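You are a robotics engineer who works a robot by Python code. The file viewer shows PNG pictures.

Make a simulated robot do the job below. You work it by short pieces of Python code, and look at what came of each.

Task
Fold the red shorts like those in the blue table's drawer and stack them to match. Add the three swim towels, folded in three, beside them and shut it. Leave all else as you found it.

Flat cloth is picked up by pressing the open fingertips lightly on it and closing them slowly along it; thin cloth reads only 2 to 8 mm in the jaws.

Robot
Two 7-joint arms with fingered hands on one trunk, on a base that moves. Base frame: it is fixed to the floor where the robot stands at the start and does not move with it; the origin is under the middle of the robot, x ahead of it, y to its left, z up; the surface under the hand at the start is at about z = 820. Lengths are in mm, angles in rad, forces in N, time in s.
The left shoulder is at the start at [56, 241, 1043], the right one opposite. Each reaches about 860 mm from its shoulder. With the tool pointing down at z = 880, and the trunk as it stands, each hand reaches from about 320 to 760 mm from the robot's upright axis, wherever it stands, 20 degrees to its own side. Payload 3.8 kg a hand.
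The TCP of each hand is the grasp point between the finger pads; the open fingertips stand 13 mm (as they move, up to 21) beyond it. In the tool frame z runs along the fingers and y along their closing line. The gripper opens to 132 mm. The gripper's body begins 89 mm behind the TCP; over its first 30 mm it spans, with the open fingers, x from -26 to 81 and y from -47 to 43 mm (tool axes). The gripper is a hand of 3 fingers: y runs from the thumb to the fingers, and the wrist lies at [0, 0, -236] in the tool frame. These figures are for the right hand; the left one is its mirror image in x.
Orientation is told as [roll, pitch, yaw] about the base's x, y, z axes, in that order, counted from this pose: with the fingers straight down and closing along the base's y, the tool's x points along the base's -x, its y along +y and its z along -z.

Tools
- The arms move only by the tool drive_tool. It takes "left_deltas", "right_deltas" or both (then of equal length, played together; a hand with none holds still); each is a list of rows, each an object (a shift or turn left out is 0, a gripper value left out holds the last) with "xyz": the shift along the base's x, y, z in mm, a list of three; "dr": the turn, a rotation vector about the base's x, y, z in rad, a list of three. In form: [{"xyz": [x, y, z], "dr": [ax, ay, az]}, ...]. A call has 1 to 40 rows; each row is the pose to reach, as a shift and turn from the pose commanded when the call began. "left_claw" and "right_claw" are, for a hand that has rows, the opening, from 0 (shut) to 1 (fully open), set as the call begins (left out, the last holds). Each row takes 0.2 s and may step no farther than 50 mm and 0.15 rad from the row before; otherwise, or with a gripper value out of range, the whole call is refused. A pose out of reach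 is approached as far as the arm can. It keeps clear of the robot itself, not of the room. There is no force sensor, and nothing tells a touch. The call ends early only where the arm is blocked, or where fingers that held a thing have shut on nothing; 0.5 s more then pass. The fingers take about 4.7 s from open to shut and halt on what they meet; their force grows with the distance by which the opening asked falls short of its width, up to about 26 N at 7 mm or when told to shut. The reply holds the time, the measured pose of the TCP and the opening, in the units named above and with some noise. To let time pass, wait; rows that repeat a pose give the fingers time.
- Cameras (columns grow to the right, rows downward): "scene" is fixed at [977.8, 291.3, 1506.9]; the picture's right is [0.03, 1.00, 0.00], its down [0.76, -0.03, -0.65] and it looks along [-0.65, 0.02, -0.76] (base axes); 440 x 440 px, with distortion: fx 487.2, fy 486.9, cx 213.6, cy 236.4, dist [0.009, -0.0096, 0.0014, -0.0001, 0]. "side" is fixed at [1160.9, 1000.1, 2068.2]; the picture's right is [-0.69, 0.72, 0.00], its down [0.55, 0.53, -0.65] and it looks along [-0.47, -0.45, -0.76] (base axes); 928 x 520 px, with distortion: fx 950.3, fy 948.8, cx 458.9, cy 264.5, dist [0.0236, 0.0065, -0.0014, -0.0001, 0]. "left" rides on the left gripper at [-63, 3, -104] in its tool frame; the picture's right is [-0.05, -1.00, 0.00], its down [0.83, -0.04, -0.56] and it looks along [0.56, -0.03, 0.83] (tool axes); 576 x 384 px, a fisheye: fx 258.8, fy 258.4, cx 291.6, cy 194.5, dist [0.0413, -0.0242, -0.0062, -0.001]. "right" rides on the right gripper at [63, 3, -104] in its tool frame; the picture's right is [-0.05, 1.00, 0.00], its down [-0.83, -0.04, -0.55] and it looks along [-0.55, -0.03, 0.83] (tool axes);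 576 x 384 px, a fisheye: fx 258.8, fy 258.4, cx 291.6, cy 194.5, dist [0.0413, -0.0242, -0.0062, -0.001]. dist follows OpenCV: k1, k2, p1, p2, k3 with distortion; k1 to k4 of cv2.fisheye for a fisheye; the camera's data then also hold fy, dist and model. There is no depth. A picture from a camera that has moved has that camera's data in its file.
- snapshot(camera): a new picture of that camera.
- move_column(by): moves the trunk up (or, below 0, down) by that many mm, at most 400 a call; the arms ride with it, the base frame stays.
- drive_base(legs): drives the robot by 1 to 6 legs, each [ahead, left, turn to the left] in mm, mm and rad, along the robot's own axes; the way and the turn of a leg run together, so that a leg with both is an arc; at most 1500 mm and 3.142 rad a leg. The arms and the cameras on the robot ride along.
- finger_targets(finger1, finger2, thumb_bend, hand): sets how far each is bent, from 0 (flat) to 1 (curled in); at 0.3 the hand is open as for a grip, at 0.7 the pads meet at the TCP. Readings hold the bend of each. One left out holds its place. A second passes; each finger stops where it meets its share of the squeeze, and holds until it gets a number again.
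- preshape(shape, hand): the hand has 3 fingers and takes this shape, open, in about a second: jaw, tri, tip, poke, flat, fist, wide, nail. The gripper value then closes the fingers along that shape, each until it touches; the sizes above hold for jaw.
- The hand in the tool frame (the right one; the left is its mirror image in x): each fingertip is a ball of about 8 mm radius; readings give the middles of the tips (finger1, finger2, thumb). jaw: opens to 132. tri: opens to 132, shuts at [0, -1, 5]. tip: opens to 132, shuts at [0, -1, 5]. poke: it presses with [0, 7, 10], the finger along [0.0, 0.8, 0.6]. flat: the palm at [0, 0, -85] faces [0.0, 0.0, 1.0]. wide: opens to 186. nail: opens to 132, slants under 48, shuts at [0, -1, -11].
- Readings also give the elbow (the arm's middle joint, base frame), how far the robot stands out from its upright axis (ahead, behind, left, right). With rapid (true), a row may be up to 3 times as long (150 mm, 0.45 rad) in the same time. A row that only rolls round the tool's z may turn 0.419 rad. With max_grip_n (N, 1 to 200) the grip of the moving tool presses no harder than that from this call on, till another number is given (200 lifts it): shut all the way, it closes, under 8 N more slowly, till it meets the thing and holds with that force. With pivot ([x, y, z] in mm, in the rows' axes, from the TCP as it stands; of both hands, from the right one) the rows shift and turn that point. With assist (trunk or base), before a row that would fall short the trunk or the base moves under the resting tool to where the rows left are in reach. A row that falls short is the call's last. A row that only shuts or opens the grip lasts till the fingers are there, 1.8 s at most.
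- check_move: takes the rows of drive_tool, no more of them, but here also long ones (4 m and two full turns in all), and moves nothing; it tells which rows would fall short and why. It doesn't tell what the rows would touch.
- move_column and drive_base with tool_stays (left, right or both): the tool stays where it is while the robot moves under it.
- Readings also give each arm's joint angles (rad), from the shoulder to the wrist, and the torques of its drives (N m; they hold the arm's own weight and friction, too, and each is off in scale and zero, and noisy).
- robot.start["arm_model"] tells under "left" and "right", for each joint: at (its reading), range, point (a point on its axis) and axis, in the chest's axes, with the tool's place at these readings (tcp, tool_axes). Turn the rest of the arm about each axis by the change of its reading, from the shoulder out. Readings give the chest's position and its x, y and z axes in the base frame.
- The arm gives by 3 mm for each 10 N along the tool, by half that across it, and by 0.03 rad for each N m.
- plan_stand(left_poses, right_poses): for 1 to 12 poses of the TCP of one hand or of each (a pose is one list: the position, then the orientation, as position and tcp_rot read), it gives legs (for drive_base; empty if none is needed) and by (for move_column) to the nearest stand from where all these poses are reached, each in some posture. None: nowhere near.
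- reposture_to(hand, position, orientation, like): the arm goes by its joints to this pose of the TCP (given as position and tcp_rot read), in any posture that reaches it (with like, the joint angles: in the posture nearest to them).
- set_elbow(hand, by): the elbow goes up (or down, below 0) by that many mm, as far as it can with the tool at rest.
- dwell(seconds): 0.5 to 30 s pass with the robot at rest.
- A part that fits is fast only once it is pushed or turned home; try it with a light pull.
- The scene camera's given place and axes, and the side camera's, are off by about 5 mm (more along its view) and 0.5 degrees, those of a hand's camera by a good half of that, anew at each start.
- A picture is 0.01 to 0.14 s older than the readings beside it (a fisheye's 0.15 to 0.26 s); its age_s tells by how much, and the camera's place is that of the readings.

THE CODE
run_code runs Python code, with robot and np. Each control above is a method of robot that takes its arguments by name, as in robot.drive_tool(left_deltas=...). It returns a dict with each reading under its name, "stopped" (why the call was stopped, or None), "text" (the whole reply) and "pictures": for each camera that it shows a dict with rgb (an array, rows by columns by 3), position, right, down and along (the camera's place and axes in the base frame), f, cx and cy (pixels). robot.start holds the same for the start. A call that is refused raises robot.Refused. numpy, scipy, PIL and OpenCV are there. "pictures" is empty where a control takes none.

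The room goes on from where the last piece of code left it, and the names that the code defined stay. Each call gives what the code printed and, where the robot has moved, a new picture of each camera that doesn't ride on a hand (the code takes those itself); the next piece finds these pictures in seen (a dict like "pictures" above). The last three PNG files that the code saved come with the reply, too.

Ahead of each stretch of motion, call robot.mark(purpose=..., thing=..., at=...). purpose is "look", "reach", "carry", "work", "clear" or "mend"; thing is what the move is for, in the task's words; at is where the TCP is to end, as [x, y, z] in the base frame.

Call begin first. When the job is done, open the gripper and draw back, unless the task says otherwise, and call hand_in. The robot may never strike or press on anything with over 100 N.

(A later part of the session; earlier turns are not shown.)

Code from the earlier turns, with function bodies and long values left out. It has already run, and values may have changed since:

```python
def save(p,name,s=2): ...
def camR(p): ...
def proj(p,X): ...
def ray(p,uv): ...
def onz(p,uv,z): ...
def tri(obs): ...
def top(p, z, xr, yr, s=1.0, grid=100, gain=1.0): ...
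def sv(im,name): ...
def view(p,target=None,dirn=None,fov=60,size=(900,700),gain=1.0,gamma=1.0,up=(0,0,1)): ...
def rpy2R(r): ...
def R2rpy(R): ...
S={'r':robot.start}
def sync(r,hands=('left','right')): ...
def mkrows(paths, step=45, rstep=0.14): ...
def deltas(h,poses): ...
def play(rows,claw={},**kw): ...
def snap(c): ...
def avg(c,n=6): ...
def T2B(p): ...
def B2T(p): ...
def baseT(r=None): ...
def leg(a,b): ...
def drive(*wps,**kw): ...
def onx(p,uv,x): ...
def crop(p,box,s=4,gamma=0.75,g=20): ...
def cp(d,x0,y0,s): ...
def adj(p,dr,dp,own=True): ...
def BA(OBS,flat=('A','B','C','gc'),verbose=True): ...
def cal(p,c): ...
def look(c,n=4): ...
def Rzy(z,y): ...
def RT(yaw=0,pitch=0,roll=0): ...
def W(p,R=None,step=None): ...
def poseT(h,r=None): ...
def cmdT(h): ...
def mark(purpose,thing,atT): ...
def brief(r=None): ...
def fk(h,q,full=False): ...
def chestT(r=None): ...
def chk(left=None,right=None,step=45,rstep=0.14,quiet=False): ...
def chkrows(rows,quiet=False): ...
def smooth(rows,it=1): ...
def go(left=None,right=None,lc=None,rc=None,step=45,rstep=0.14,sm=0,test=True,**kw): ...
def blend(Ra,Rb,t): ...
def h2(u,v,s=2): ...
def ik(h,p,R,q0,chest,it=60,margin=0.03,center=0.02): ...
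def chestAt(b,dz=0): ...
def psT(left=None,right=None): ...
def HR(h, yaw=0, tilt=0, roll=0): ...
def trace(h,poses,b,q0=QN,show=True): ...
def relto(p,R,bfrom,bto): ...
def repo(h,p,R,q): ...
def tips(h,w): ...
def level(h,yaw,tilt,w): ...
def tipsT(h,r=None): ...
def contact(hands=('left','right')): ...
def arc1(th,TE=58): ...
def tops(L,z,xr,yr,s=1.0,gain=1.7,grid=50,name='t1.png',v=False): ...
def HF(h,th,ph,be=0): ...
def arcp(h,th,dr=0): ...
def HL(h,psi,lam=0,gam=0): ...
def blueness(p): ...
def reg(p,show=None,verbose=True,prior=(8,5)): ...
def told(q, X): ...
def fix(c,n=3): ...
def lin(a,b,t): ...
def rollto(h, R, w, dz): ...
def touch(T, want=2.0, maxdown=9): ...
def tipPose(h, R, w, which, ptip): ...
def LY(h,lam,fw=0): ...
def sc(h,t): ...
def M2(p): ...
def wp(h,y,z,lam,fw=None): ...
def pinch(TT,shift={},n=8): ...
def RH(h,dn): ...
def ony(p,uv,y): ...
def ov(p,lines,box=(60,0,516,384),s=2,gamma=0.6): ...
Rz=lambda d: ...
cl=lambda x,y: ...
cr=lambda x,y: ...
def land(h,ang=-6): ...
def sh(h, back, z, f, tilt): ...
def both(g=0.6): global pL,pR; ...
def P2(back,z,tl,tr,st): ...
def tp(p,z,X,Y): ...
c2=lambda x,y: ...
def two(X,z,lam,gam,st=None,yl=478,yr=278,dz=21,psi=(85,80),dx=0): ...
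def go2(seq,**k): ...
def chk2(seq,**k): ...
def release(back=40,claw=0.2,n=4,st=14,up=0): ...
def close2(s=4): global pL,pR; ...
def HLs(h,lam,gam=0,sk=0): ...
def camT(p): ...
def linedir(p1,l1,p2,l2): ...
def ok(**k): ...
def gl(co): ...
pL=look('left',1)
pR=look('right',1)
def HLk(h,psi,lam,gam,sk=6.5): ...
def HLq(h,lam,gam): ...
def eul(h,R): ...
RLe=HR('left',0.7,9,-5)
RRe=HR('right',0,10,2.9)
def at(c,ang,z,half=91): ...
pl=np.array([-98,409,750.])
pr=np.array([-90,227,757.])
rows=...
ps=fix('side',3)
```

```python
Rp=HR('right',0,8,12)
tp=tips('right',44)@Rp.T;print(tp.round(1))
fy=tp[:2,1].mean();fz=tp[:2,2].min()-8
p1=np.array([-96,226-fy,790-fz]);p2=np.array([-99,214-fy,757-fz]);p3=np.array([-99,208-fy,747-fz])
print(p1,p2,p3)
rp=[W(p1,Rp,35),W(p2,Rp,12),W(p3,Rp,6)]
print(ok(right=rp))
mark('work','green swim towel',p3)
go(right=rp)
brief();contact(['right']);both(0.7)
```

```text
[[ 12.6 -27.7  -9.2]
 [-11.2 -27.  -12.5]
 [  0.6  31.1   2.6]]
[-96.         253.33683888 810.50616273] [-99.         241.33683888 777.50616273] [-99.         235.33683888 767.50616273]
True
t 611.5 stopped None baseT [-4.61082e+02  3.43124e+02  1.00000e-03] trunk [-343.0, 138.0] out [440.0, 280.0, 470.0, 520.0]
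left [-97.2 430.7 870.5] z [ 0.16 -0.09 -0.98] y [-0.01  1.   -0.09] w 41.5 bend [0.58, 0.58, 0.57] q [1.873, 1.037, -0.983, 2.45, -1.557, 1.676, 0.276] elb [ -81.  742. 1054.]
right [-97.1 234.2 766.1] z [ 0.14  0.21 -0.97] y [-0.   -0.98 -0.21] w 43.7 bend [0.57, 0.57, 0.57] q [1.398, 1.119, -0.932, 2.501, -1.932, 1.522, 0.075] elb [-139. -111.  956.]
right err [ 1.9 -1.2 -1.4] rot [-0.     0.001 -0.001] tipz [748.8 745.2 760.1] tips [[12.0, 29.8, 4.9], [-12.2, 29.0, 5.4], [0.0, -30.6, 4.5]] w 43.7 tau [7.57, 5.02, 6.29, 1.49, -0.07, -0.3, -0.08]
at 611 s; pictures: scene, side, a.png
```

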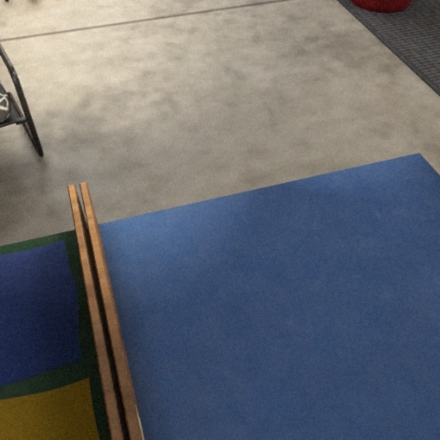

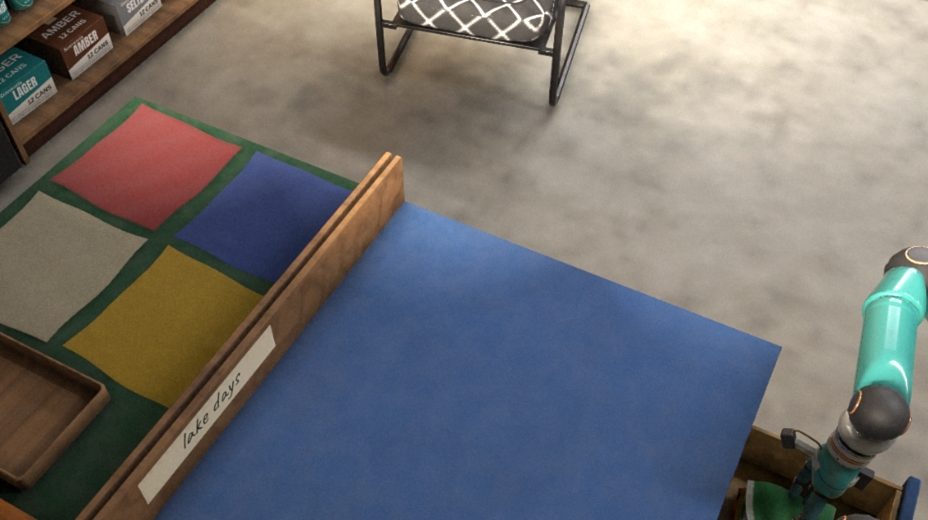

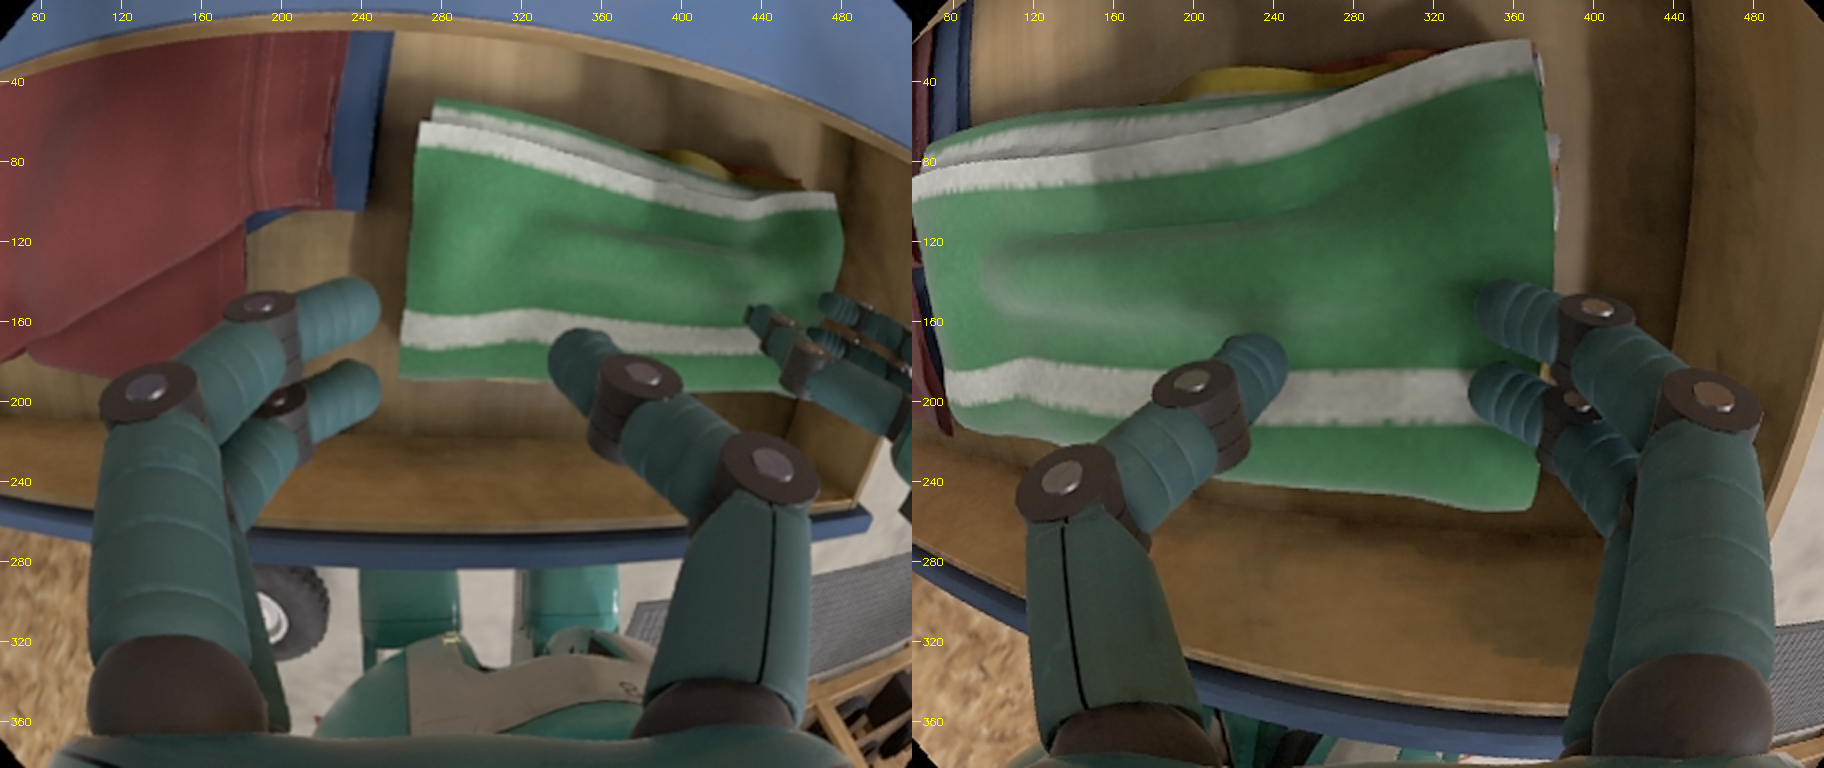

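```python
ps2=fix('side',3)
a=np.asarray(ps['rgb']).astype(float);b=np.asarray(ps2['rgb']).astype(float)
sv(np.hstack([crop(ps,(860,450,928,520),10,0.7,10),crop(ps2,(860,450,928,520),10,0.7,10)]),'c.png')
both(0.7)
print(S['r']['text'][:1500])
```

```text
time_s: 611.5
left_position: [553.4, 979.5, 870.5]
left_tcp_rot: [-0.091, -0.155, -1.27]
left_width: 41.5
left_shape: jaw
left_bend: [0.58, 0.58, 0.57]
left_fingertips: [[-11.2, 28.3, 5.3], [11.4, 28.1, 5.4], [-0.7, -29.6, 3.9]]
left_joint angles: [1.873, 1.037, -0.983, 2.45, -1.557, 1.676, 0.276]
left_joint torques: [11.51, 3.18, 5.19, -0.65, -0.18, -0.01, 0.02]
left_elbow: [857.0, 1048.1, 1054.1]
right_position: [364.2, 926.2, 766.1]
right_tcp_rot: [-0.211, 0.136, 1.815]
right_width: 43.7
right_shape: jaw
right_bend: [0.57, 0.57, 0.57]
right_fingertips: [[12.0, 29.8, 4.9], [-12.2, 29.0, 5.4], [0.0, -30.6, 4.5]]
right_joint angles: [1.398, 1.119, -0.932, 2.501, -1.932, 1.522, 0.075]
right_joint torques: [7.57, 5.02, 6.29, 1.49, -0.07, -0.3, -0.08]
right_elbow: [21.1, 873.0, 956.0]
right joints allow a turn about the tool's z of: [3.142, -3.142]
trunk travel left (down, up): [-343.0, 138.0]
robot x, y, heading: [370.6, 1306.1, -1.296]
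stands out: [440.0, 280.0, 470.0, 520.0]
chest position: [385.7, 1255.2, 1042.7]
chest axes: [[0.235, -0.8371, -0.494], [0.9628, 0.2703, 0.0], [0.1335, -0.4756, 0.8694]]
at 611 s; pictures: c.png, a.png
```

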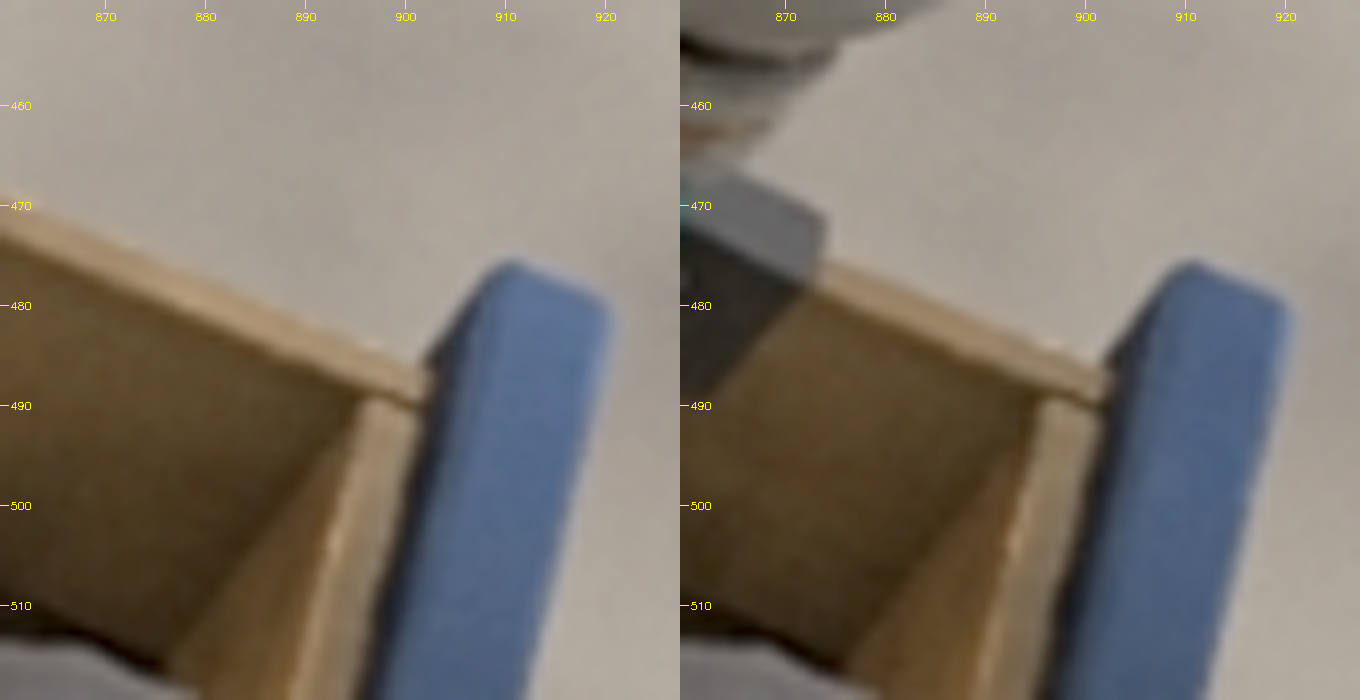

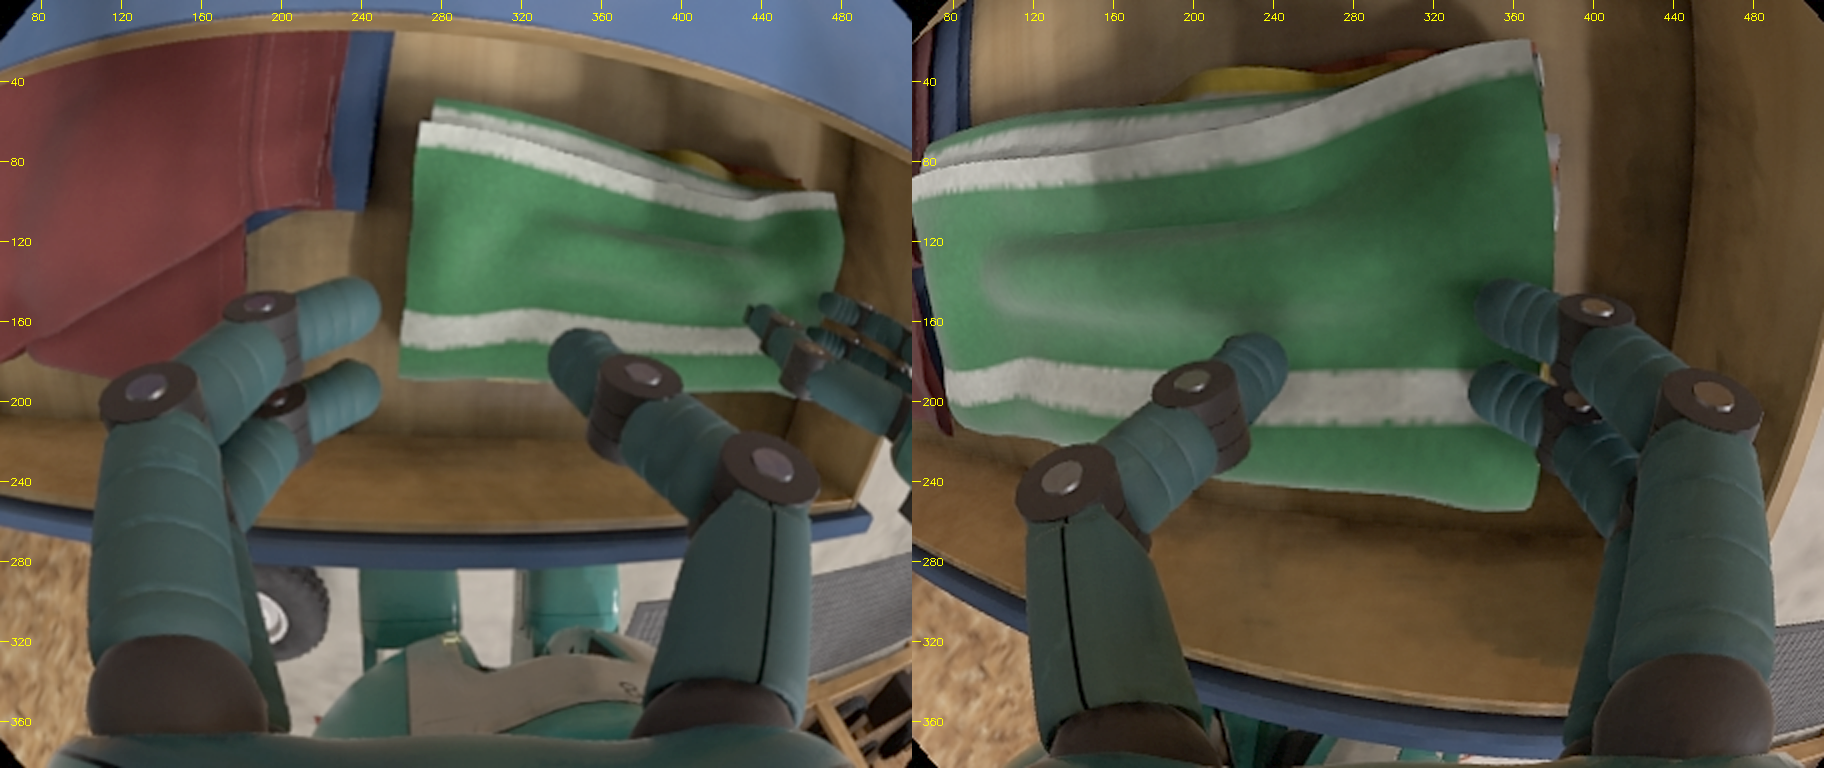

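```python
mark('clear','green swim towel',(-88,228,876))
go(right=[W(p3+[1,-3,22],Rp,15),W((-88,228,876),Rp,40)])
brief();both(0.7)
ps=fix('side',3);sv(crop(ps,(700,400,928,520),6,0.7,20),'b.png')
```

```text
t 612.9 stopped None baseT [-4.61082e+02  3.43124e+02  1.00000e-03] trunk [-343.0, 138.0] out [440.0, 280.0, 470.0, 520.0]
left [-97.2 430.7 870.4] z [ 0.16 -0.09 -0.98] y [-0.01  1.   -0.09] w 41.5 bend [0.58, 0.58, 0.57] q [1.873, 1.037, -0.983, 2.45, -1.557, 1.676, 0.276] elb [ -81.  742. 1054.]
right [-86.7 226.8 875.7] z [ 0.14  0.21 -0.97] y [ 0.   -0.98 -0.21] w 43.7 bend [0.57, 0.57, 0.57] q [1.538, 1.11, -0.607, 2.463, -1.553, 1.735, 0.075] elb [-119. -101.  993.]
at 613 s; pictures: scene, side, a.png, b.png
```

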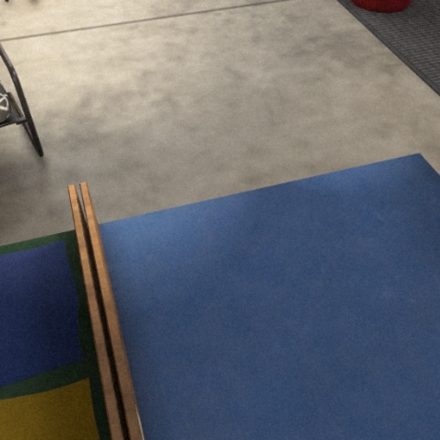

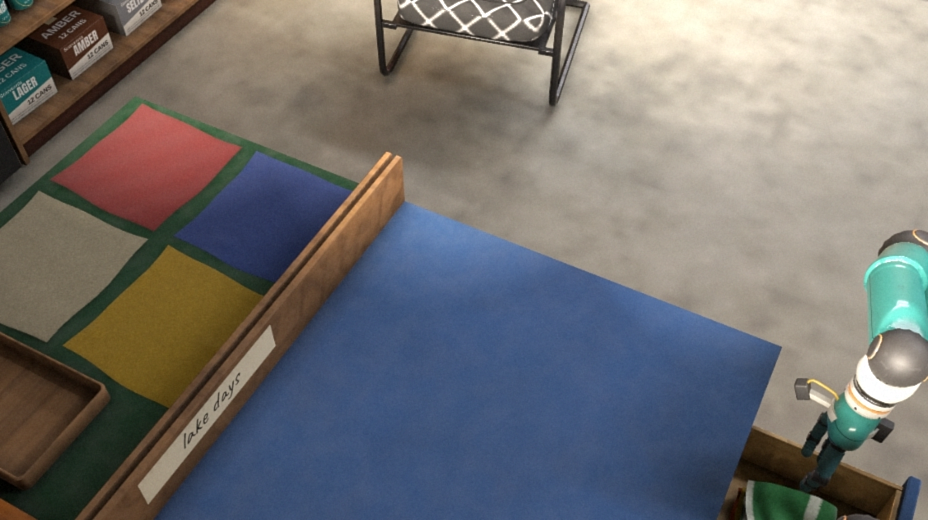

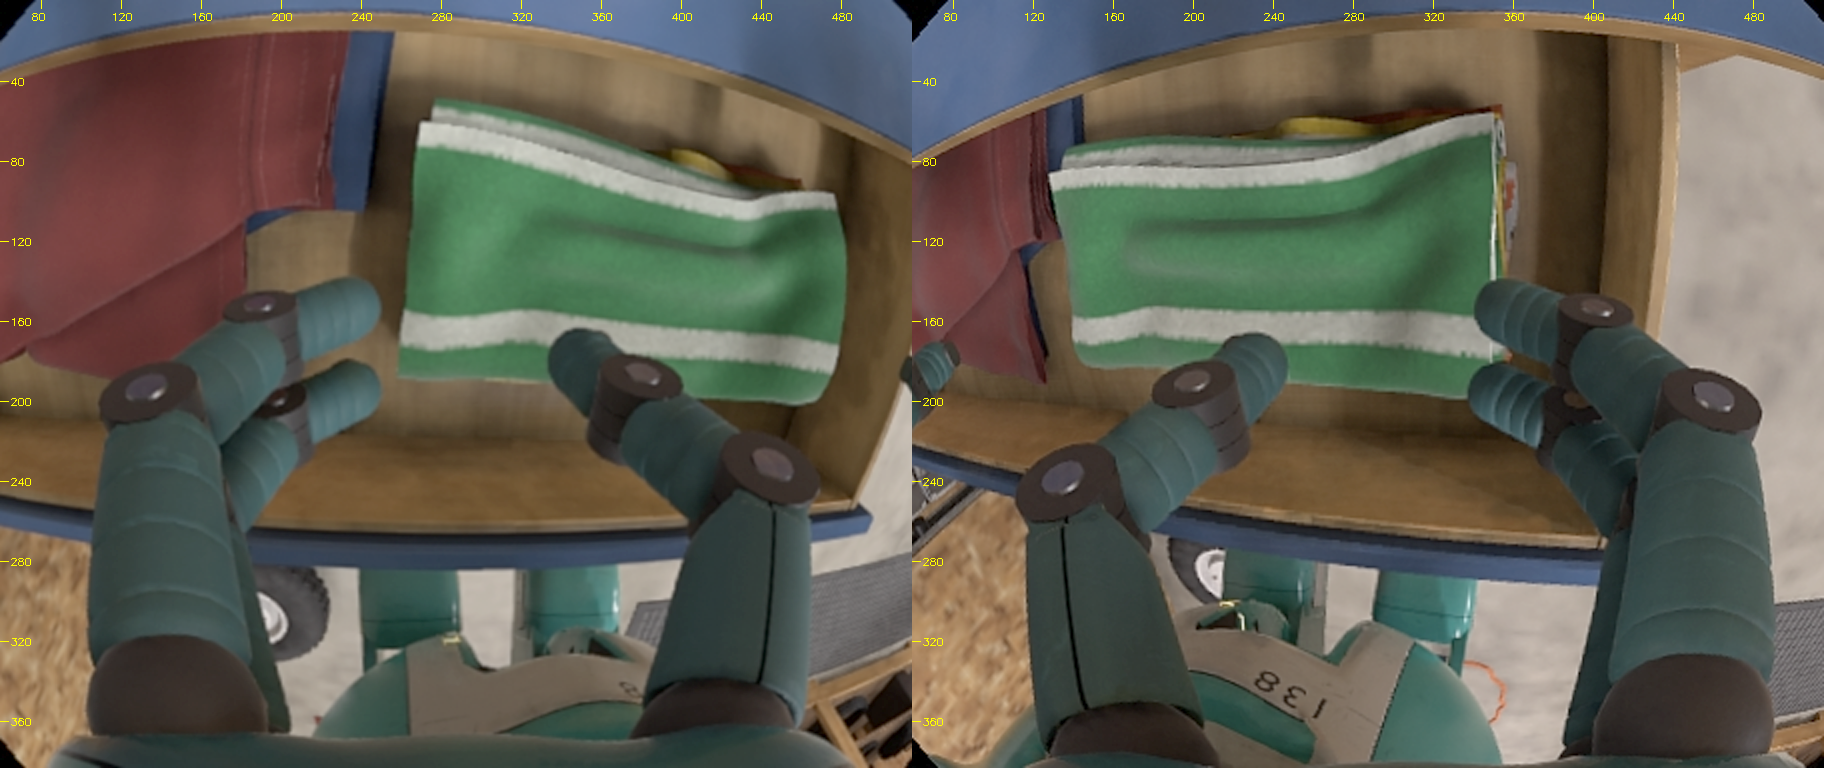

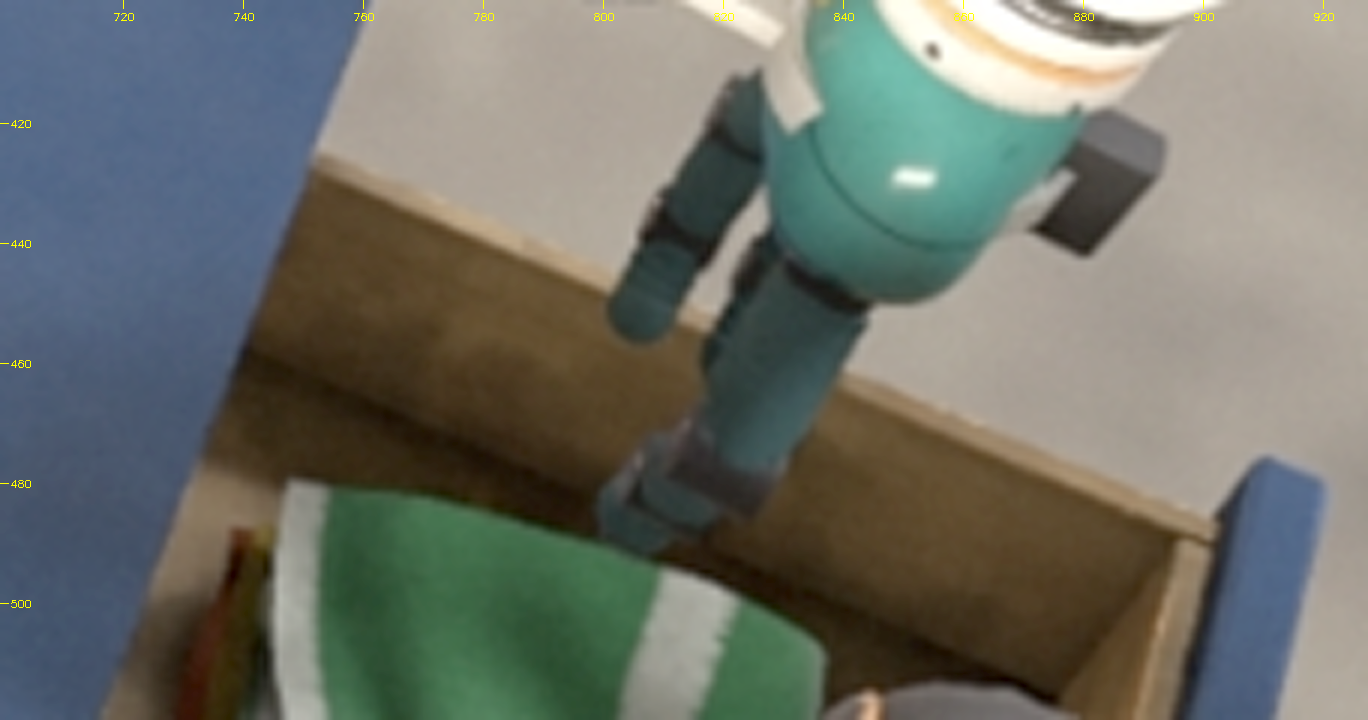

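```python
both(0.7)
sv(np.hstack([crop(pL,(380,70,520,230),6,0.7,20),crop(pR,(260,40,400,200),6,0.7,20)]),'c.png')
print(tri([(ps,(809.7,494.2)),(pR,cr(1493,319))]),tri([(ps,(822.5,499.3)),(pR,cr(1492,352))]),tri([(ps,(747.3,479.5)),(pR,cr(1492,114))]))
print(tri([(ps,(809.7,494.2)),(pL,cl(838,344))]),tri([(ps,(822.5,499.3)),(pL,cl(835,372))]),tri([(ps,(747.3,479.5)),(pL,cl(834,193))]))
```

```text
(array([-111.19825091,  199.78114803,  763.68644961]), [1.2123130765779906, 1.2123130765779295]) (array([-128.83703897,  199.02987259,  762.02312312]), [2.7175657944528524, 2.7175657944528124]) (array([-23.20091295, 201.64494186, 735.8956572 ]), [1.8642548088187865, 1.8642548088187574])
(array([-111.08577545,  215.41795038,  788.23651034]), [1.808351997524681, 1.8083519975246583]) (array([-127.23893653,  216.70399537,  792.52400371]), [0.013402787806046734, 0.013402787806126547]) (array([-28.89370763, 207.5849533 , 748.43252053]), [4.849958404977029, 4.849958404976974])
at 613 s; pictures: a.png, c.png
```

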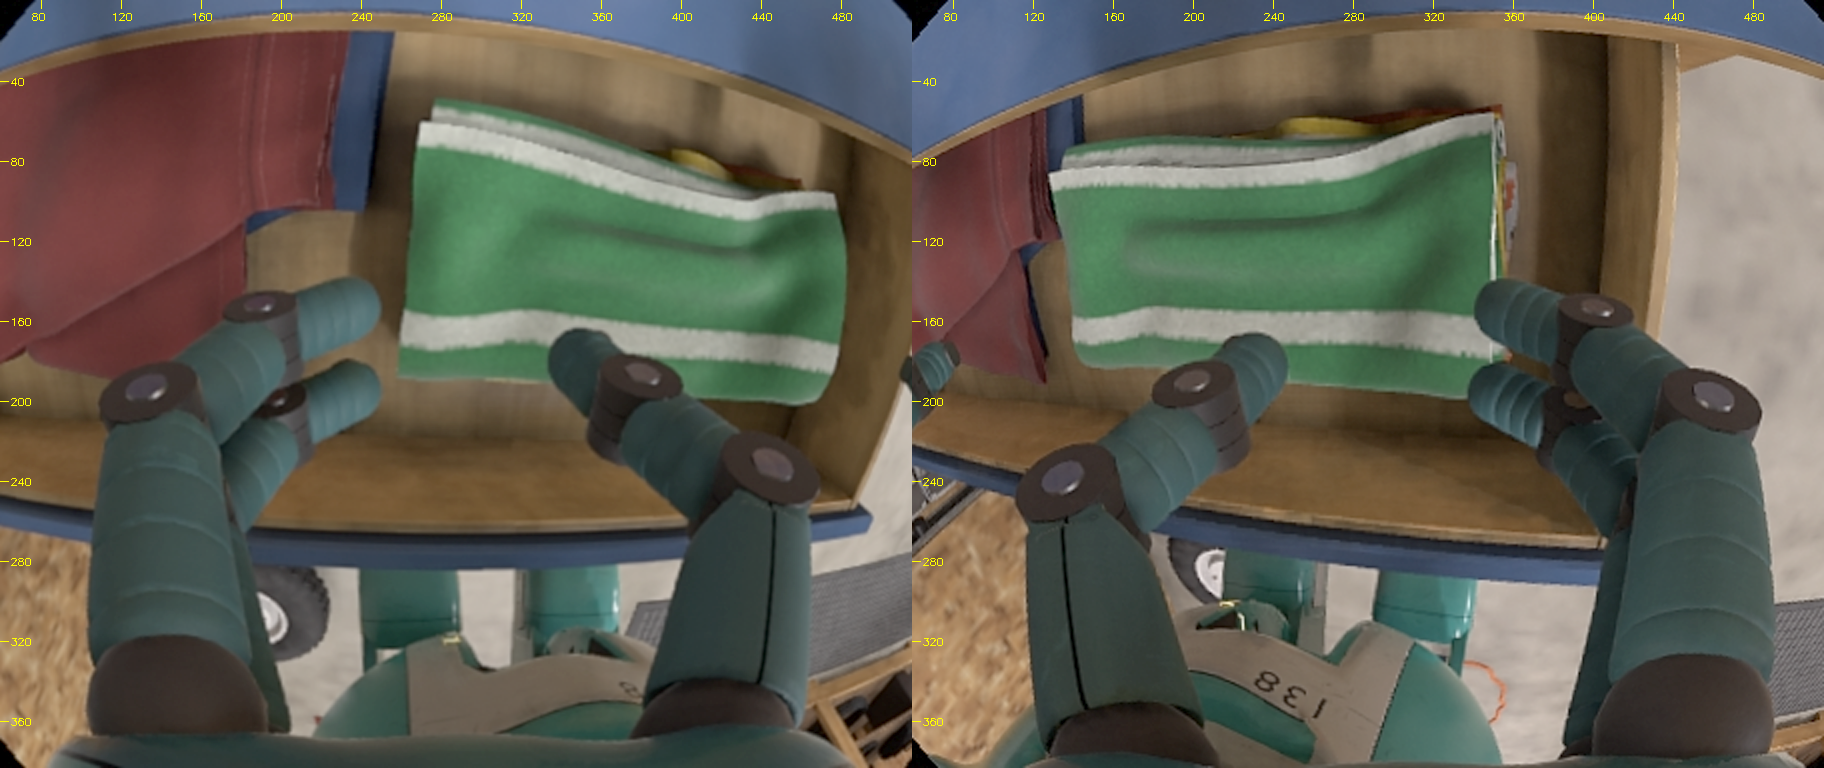

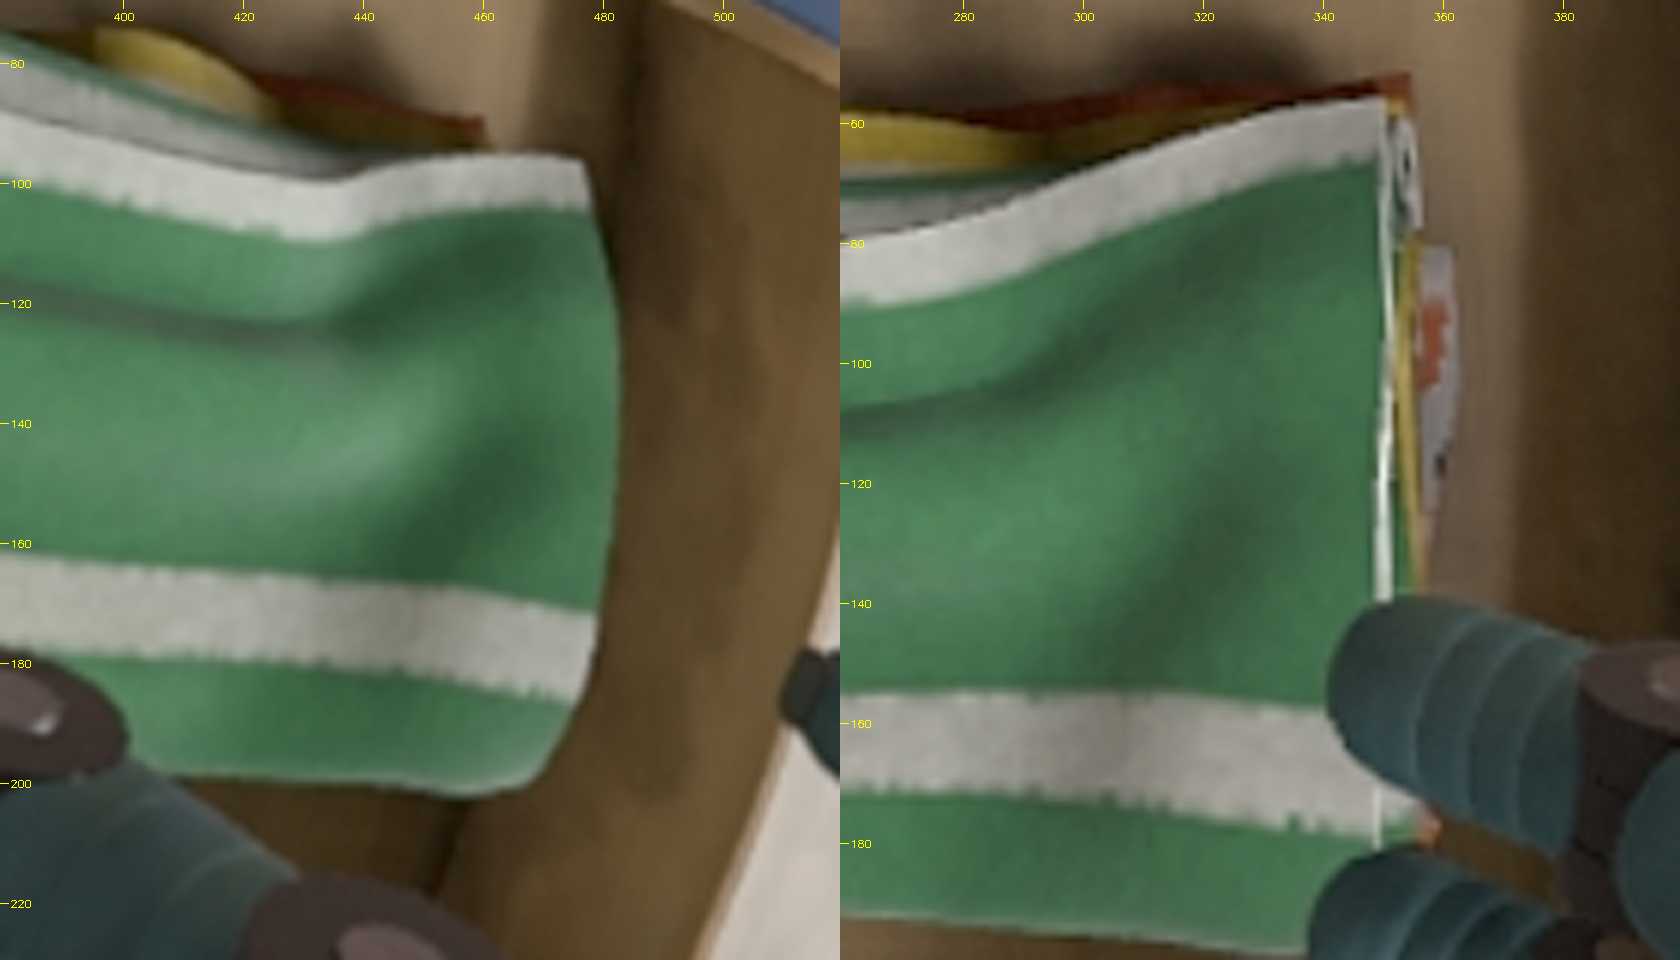

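```python
print(ony(pL,cl(838,344),194),ony(pL,cl(846,270),194))
mark('reach','blue table\'s drawer',(-300,475,745))
drive((-750,343,0))
brief();both(0.7)
```

```text
[-118.69687603  194.          768.75821375] [-75.67644085 194.         760.06620685]
legs [[-288.9, -0.0, -0.0008]]
stopped None baseT [-7.44749e+02  3.46506e+02 -1.00000e-03]
t 615.2 stopped None baseT [-7.44749e+02  3.46506e+02 -1.00000e-03] trunk [-343.0, 138.0] out [440.0, 280.0, 470.0, 520.0]
left [-385.6  430.2  870.7] z [ 0.16 -0.09 -0.98] y [-0.01  1.   -0.09] w 41.5 bend [0.58, 0.58, 0.57] q [1.873, 1.037, -0.983, 2.45, -1.557, 1.676, 0.276] elb [-369.  741. 1054.]
right [-375.1  226.7  875.5] z [ 0.14  0.21 -0.97] y [-0.   -0.98 -0.21] w 43.7 bend [0.57, 0.57, 0.57] q [1.538, 1.11, -0.607, 2.463, -1.555, 1.735, 0.075] elb [-408. -100.  993.]
at 615 s; pictures: scene, side, a.png
```

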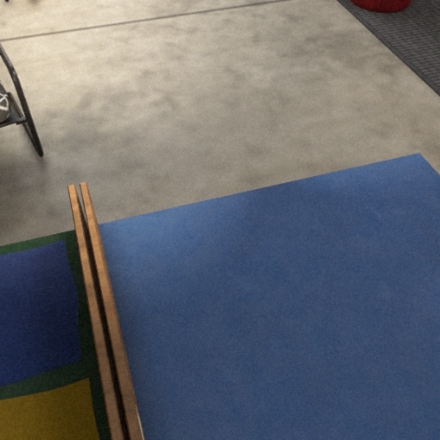

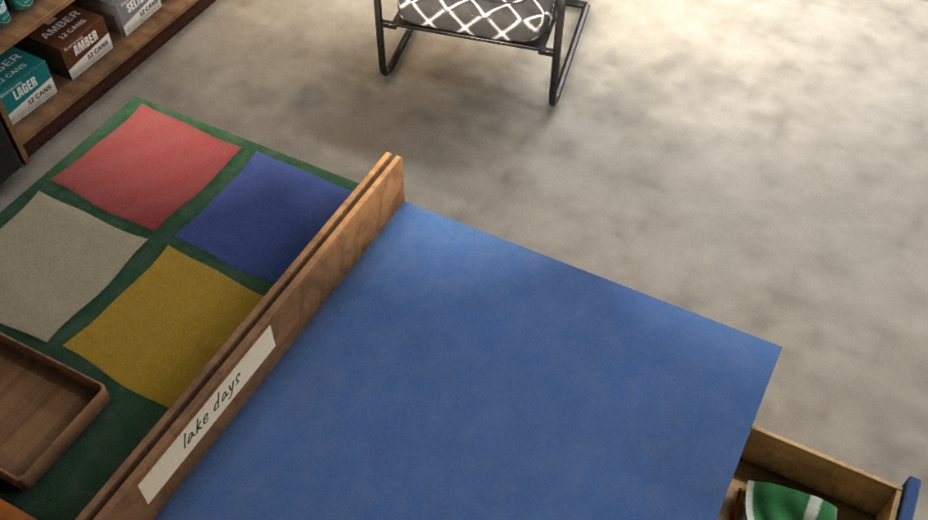

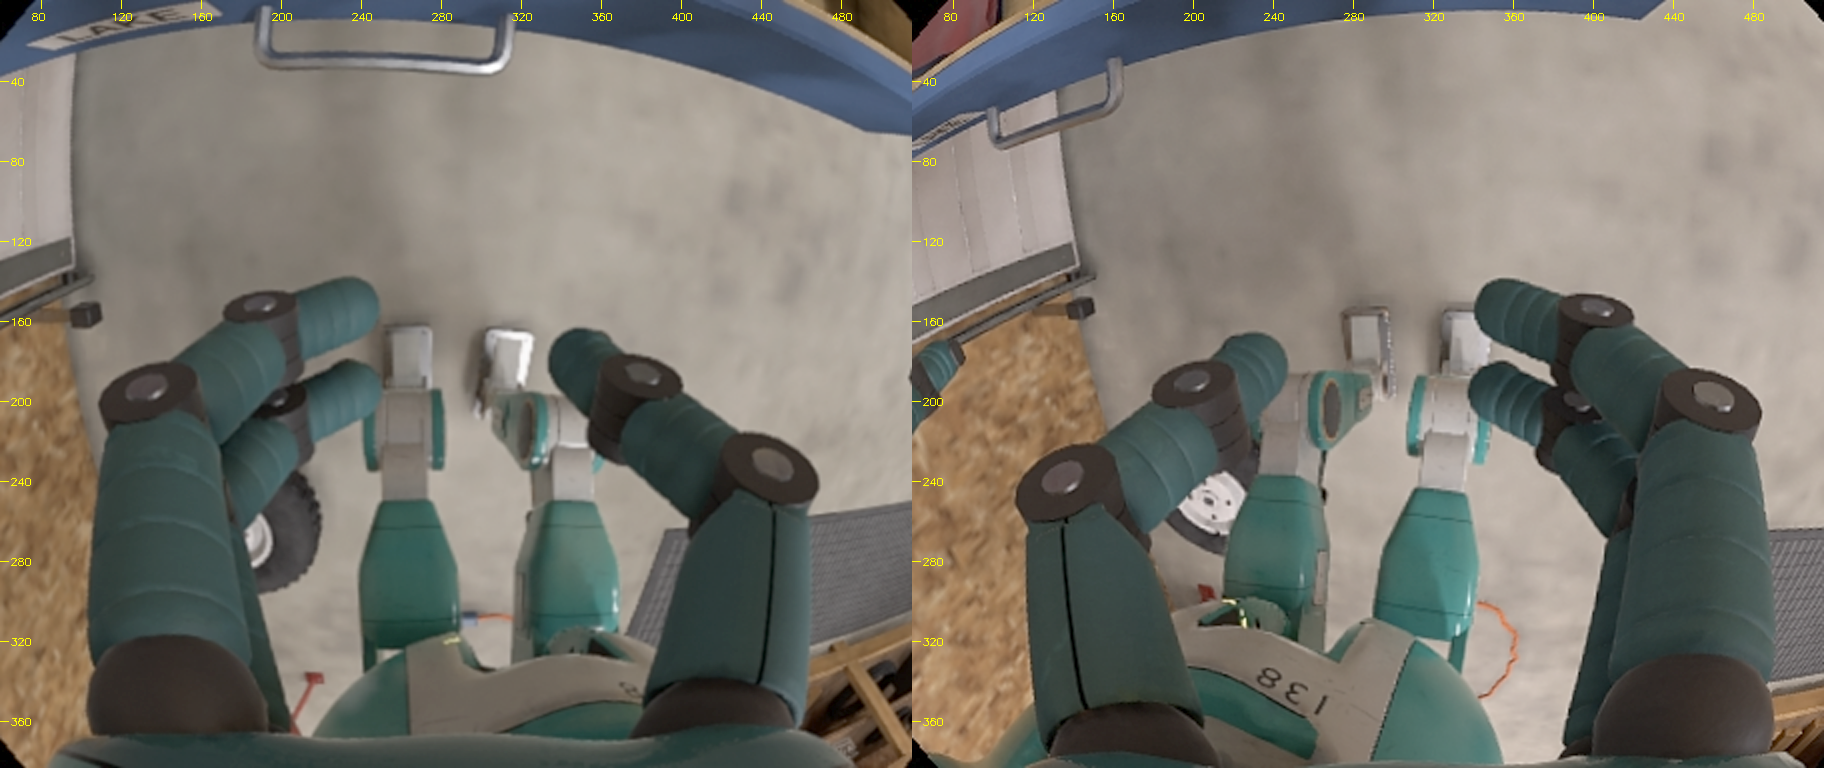

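```python
Rq=HR('left',0,63,0)
lp=[W((-345,455,815),blend(RLe,Rq,.5),35),W((-300,472,752),Rq,30),W((-280,474,747),Rq,15)]
print(ok(left=lp), ok(left=lp+[W((-150,474,747),Rq),W((5,474,747),Rq)]))
print(tri([(pL,cl(268,66)),(pR,cr(1002,143))]),tri([(pL,cl(500,68)),(pR,cr(1113,105))]))
print(onz(pL,cl(268,66),707),onz(pL,cl(500,68),707),onz(pL,cl(263,8),707),onz(pL,cl(507,12),707))
```

```text
False False
(array([-286.37302869,  510.68794204,  733.05507932]), [6.512544861203598, 6.512544861203658]) (array([-286.25238763,  402.00637297,  736.25408085]), [5.647557047713805, 5.647557047713762])
[[-288.13727525  517.52682586  707.        ]] [[-286.36099958  397.60069836  707.        ]] [[-254.82099819  522.54395885  707.        ]] [[-254.38451653  396.04896784  707.        ]]
at 615 s; pictures: scene, side
```

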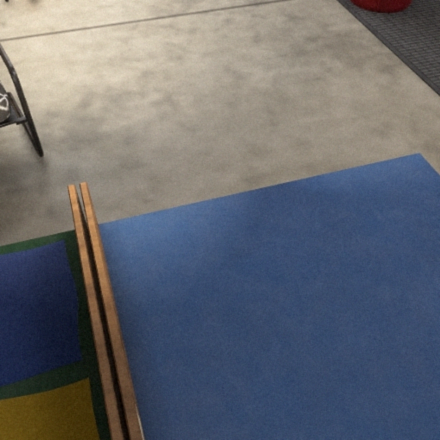

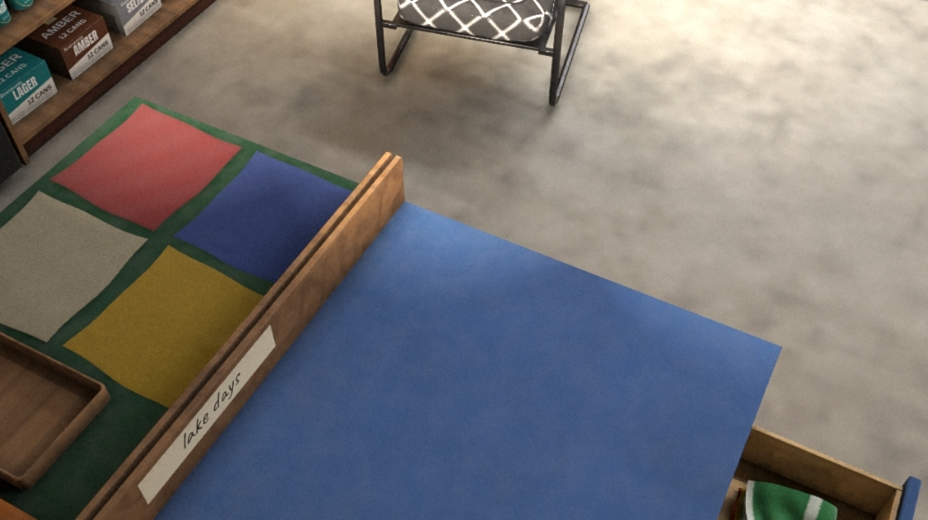

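```python
chk(left=lp)
for tilt in (45,55,63):
  for yaw in (0,-15):
    Rq=HR('left',yaw,tilt,0)
    lp=[W((-340,460,810),blend(RLe,Rq,.3),35),W((-300,474,752),blend(RLe,Rq,.7),30),W((-282,476,747),blend(RLe,Rq,.85),15)]
    print(tilt,yaw,ok(left=lp), ok(left=lp+[W((-200,476,747),Rq),W((5,476,747),Rq)]))
```

```text
10 rows: left hand would fall short: row 2, 3, 4, 5, 6, 7, 8, 9, 10 (row 2: joint 4, 6 at its end (1 is at the shoulder); short by 16.0 mm and 0.105 rad; another posture of the arm reaches the last pose)
45 0 True True
45 -15 True True
55 0 False False
55 -15 False False
63 0 False False
63 -15 False False
at 615 s; pictures: scene, side
```

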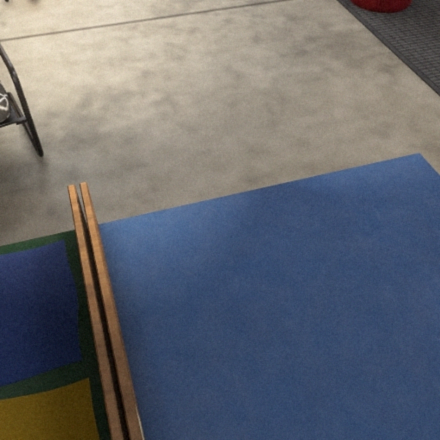

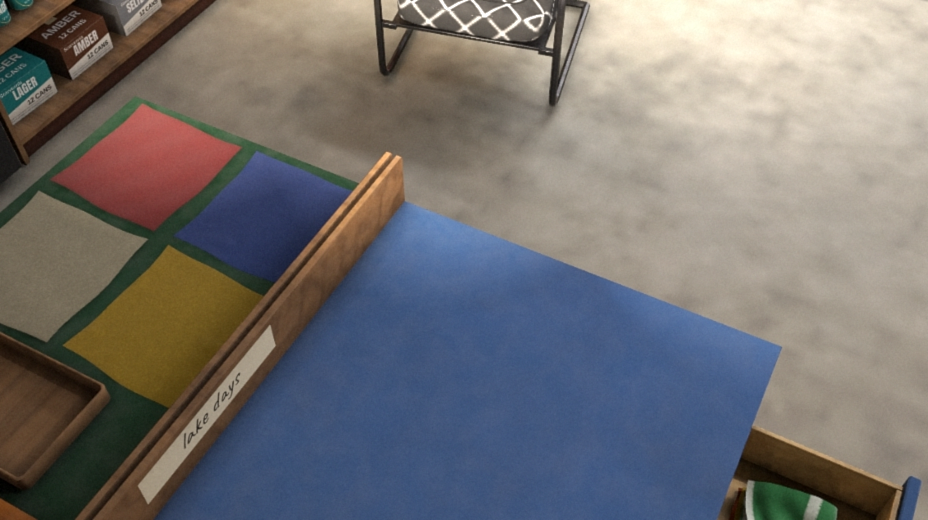

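```python
Q=lambda t:HR('left',0,t,0)
lp=[W((-345,455,812),blend(RLe,Q(45),.3),35),W((-308,466,756),blend(RLe,Q(45),.7),30),W((-290,466,748),Q(41),15)]
push=[W((-265,466,747),Q(42),10),W((-200,466,747),Q(47),22),W((-120,466,746),Q(55),22),W((-50,466,745),Q(62),22)]
print(ok(left=lp),ok(left=lp+push+[W((8,466,745),Q(63))]))
go(left=lp,lc=0)
brief();both(0.7)
```

```text
True True
t 617.3 stopped None baseT [-7.45188e+02  3.46421e+02 -1.00000e-03] trunk [-343.0, 138.0] out [480.0, 280.0, 480.0, 520.0]
left [-290.   465.9  747.7] z [ 0.65  0.   -0.76] y [-0.  1.  0.] w 0.0 bend [0.71, 0.7, 0.7] q [1.318, 0.944, -1.14, 2.463, -2.777, 1.778, 0.035] elb [-422.  763.  901.]
right [-375.   226.8  875.3] z [ 0.14  0.21 -0.97] y [-0.   -0.98 -0.21] w 43.7 bend [0.57, 0.57, 0.57] q [1.536, 1.11, -0.607, 2.463, -1.555, 1.733, 0.075] elb [-408. -102.  993.]
at 617 s; pictures: scene, side, a.png
```

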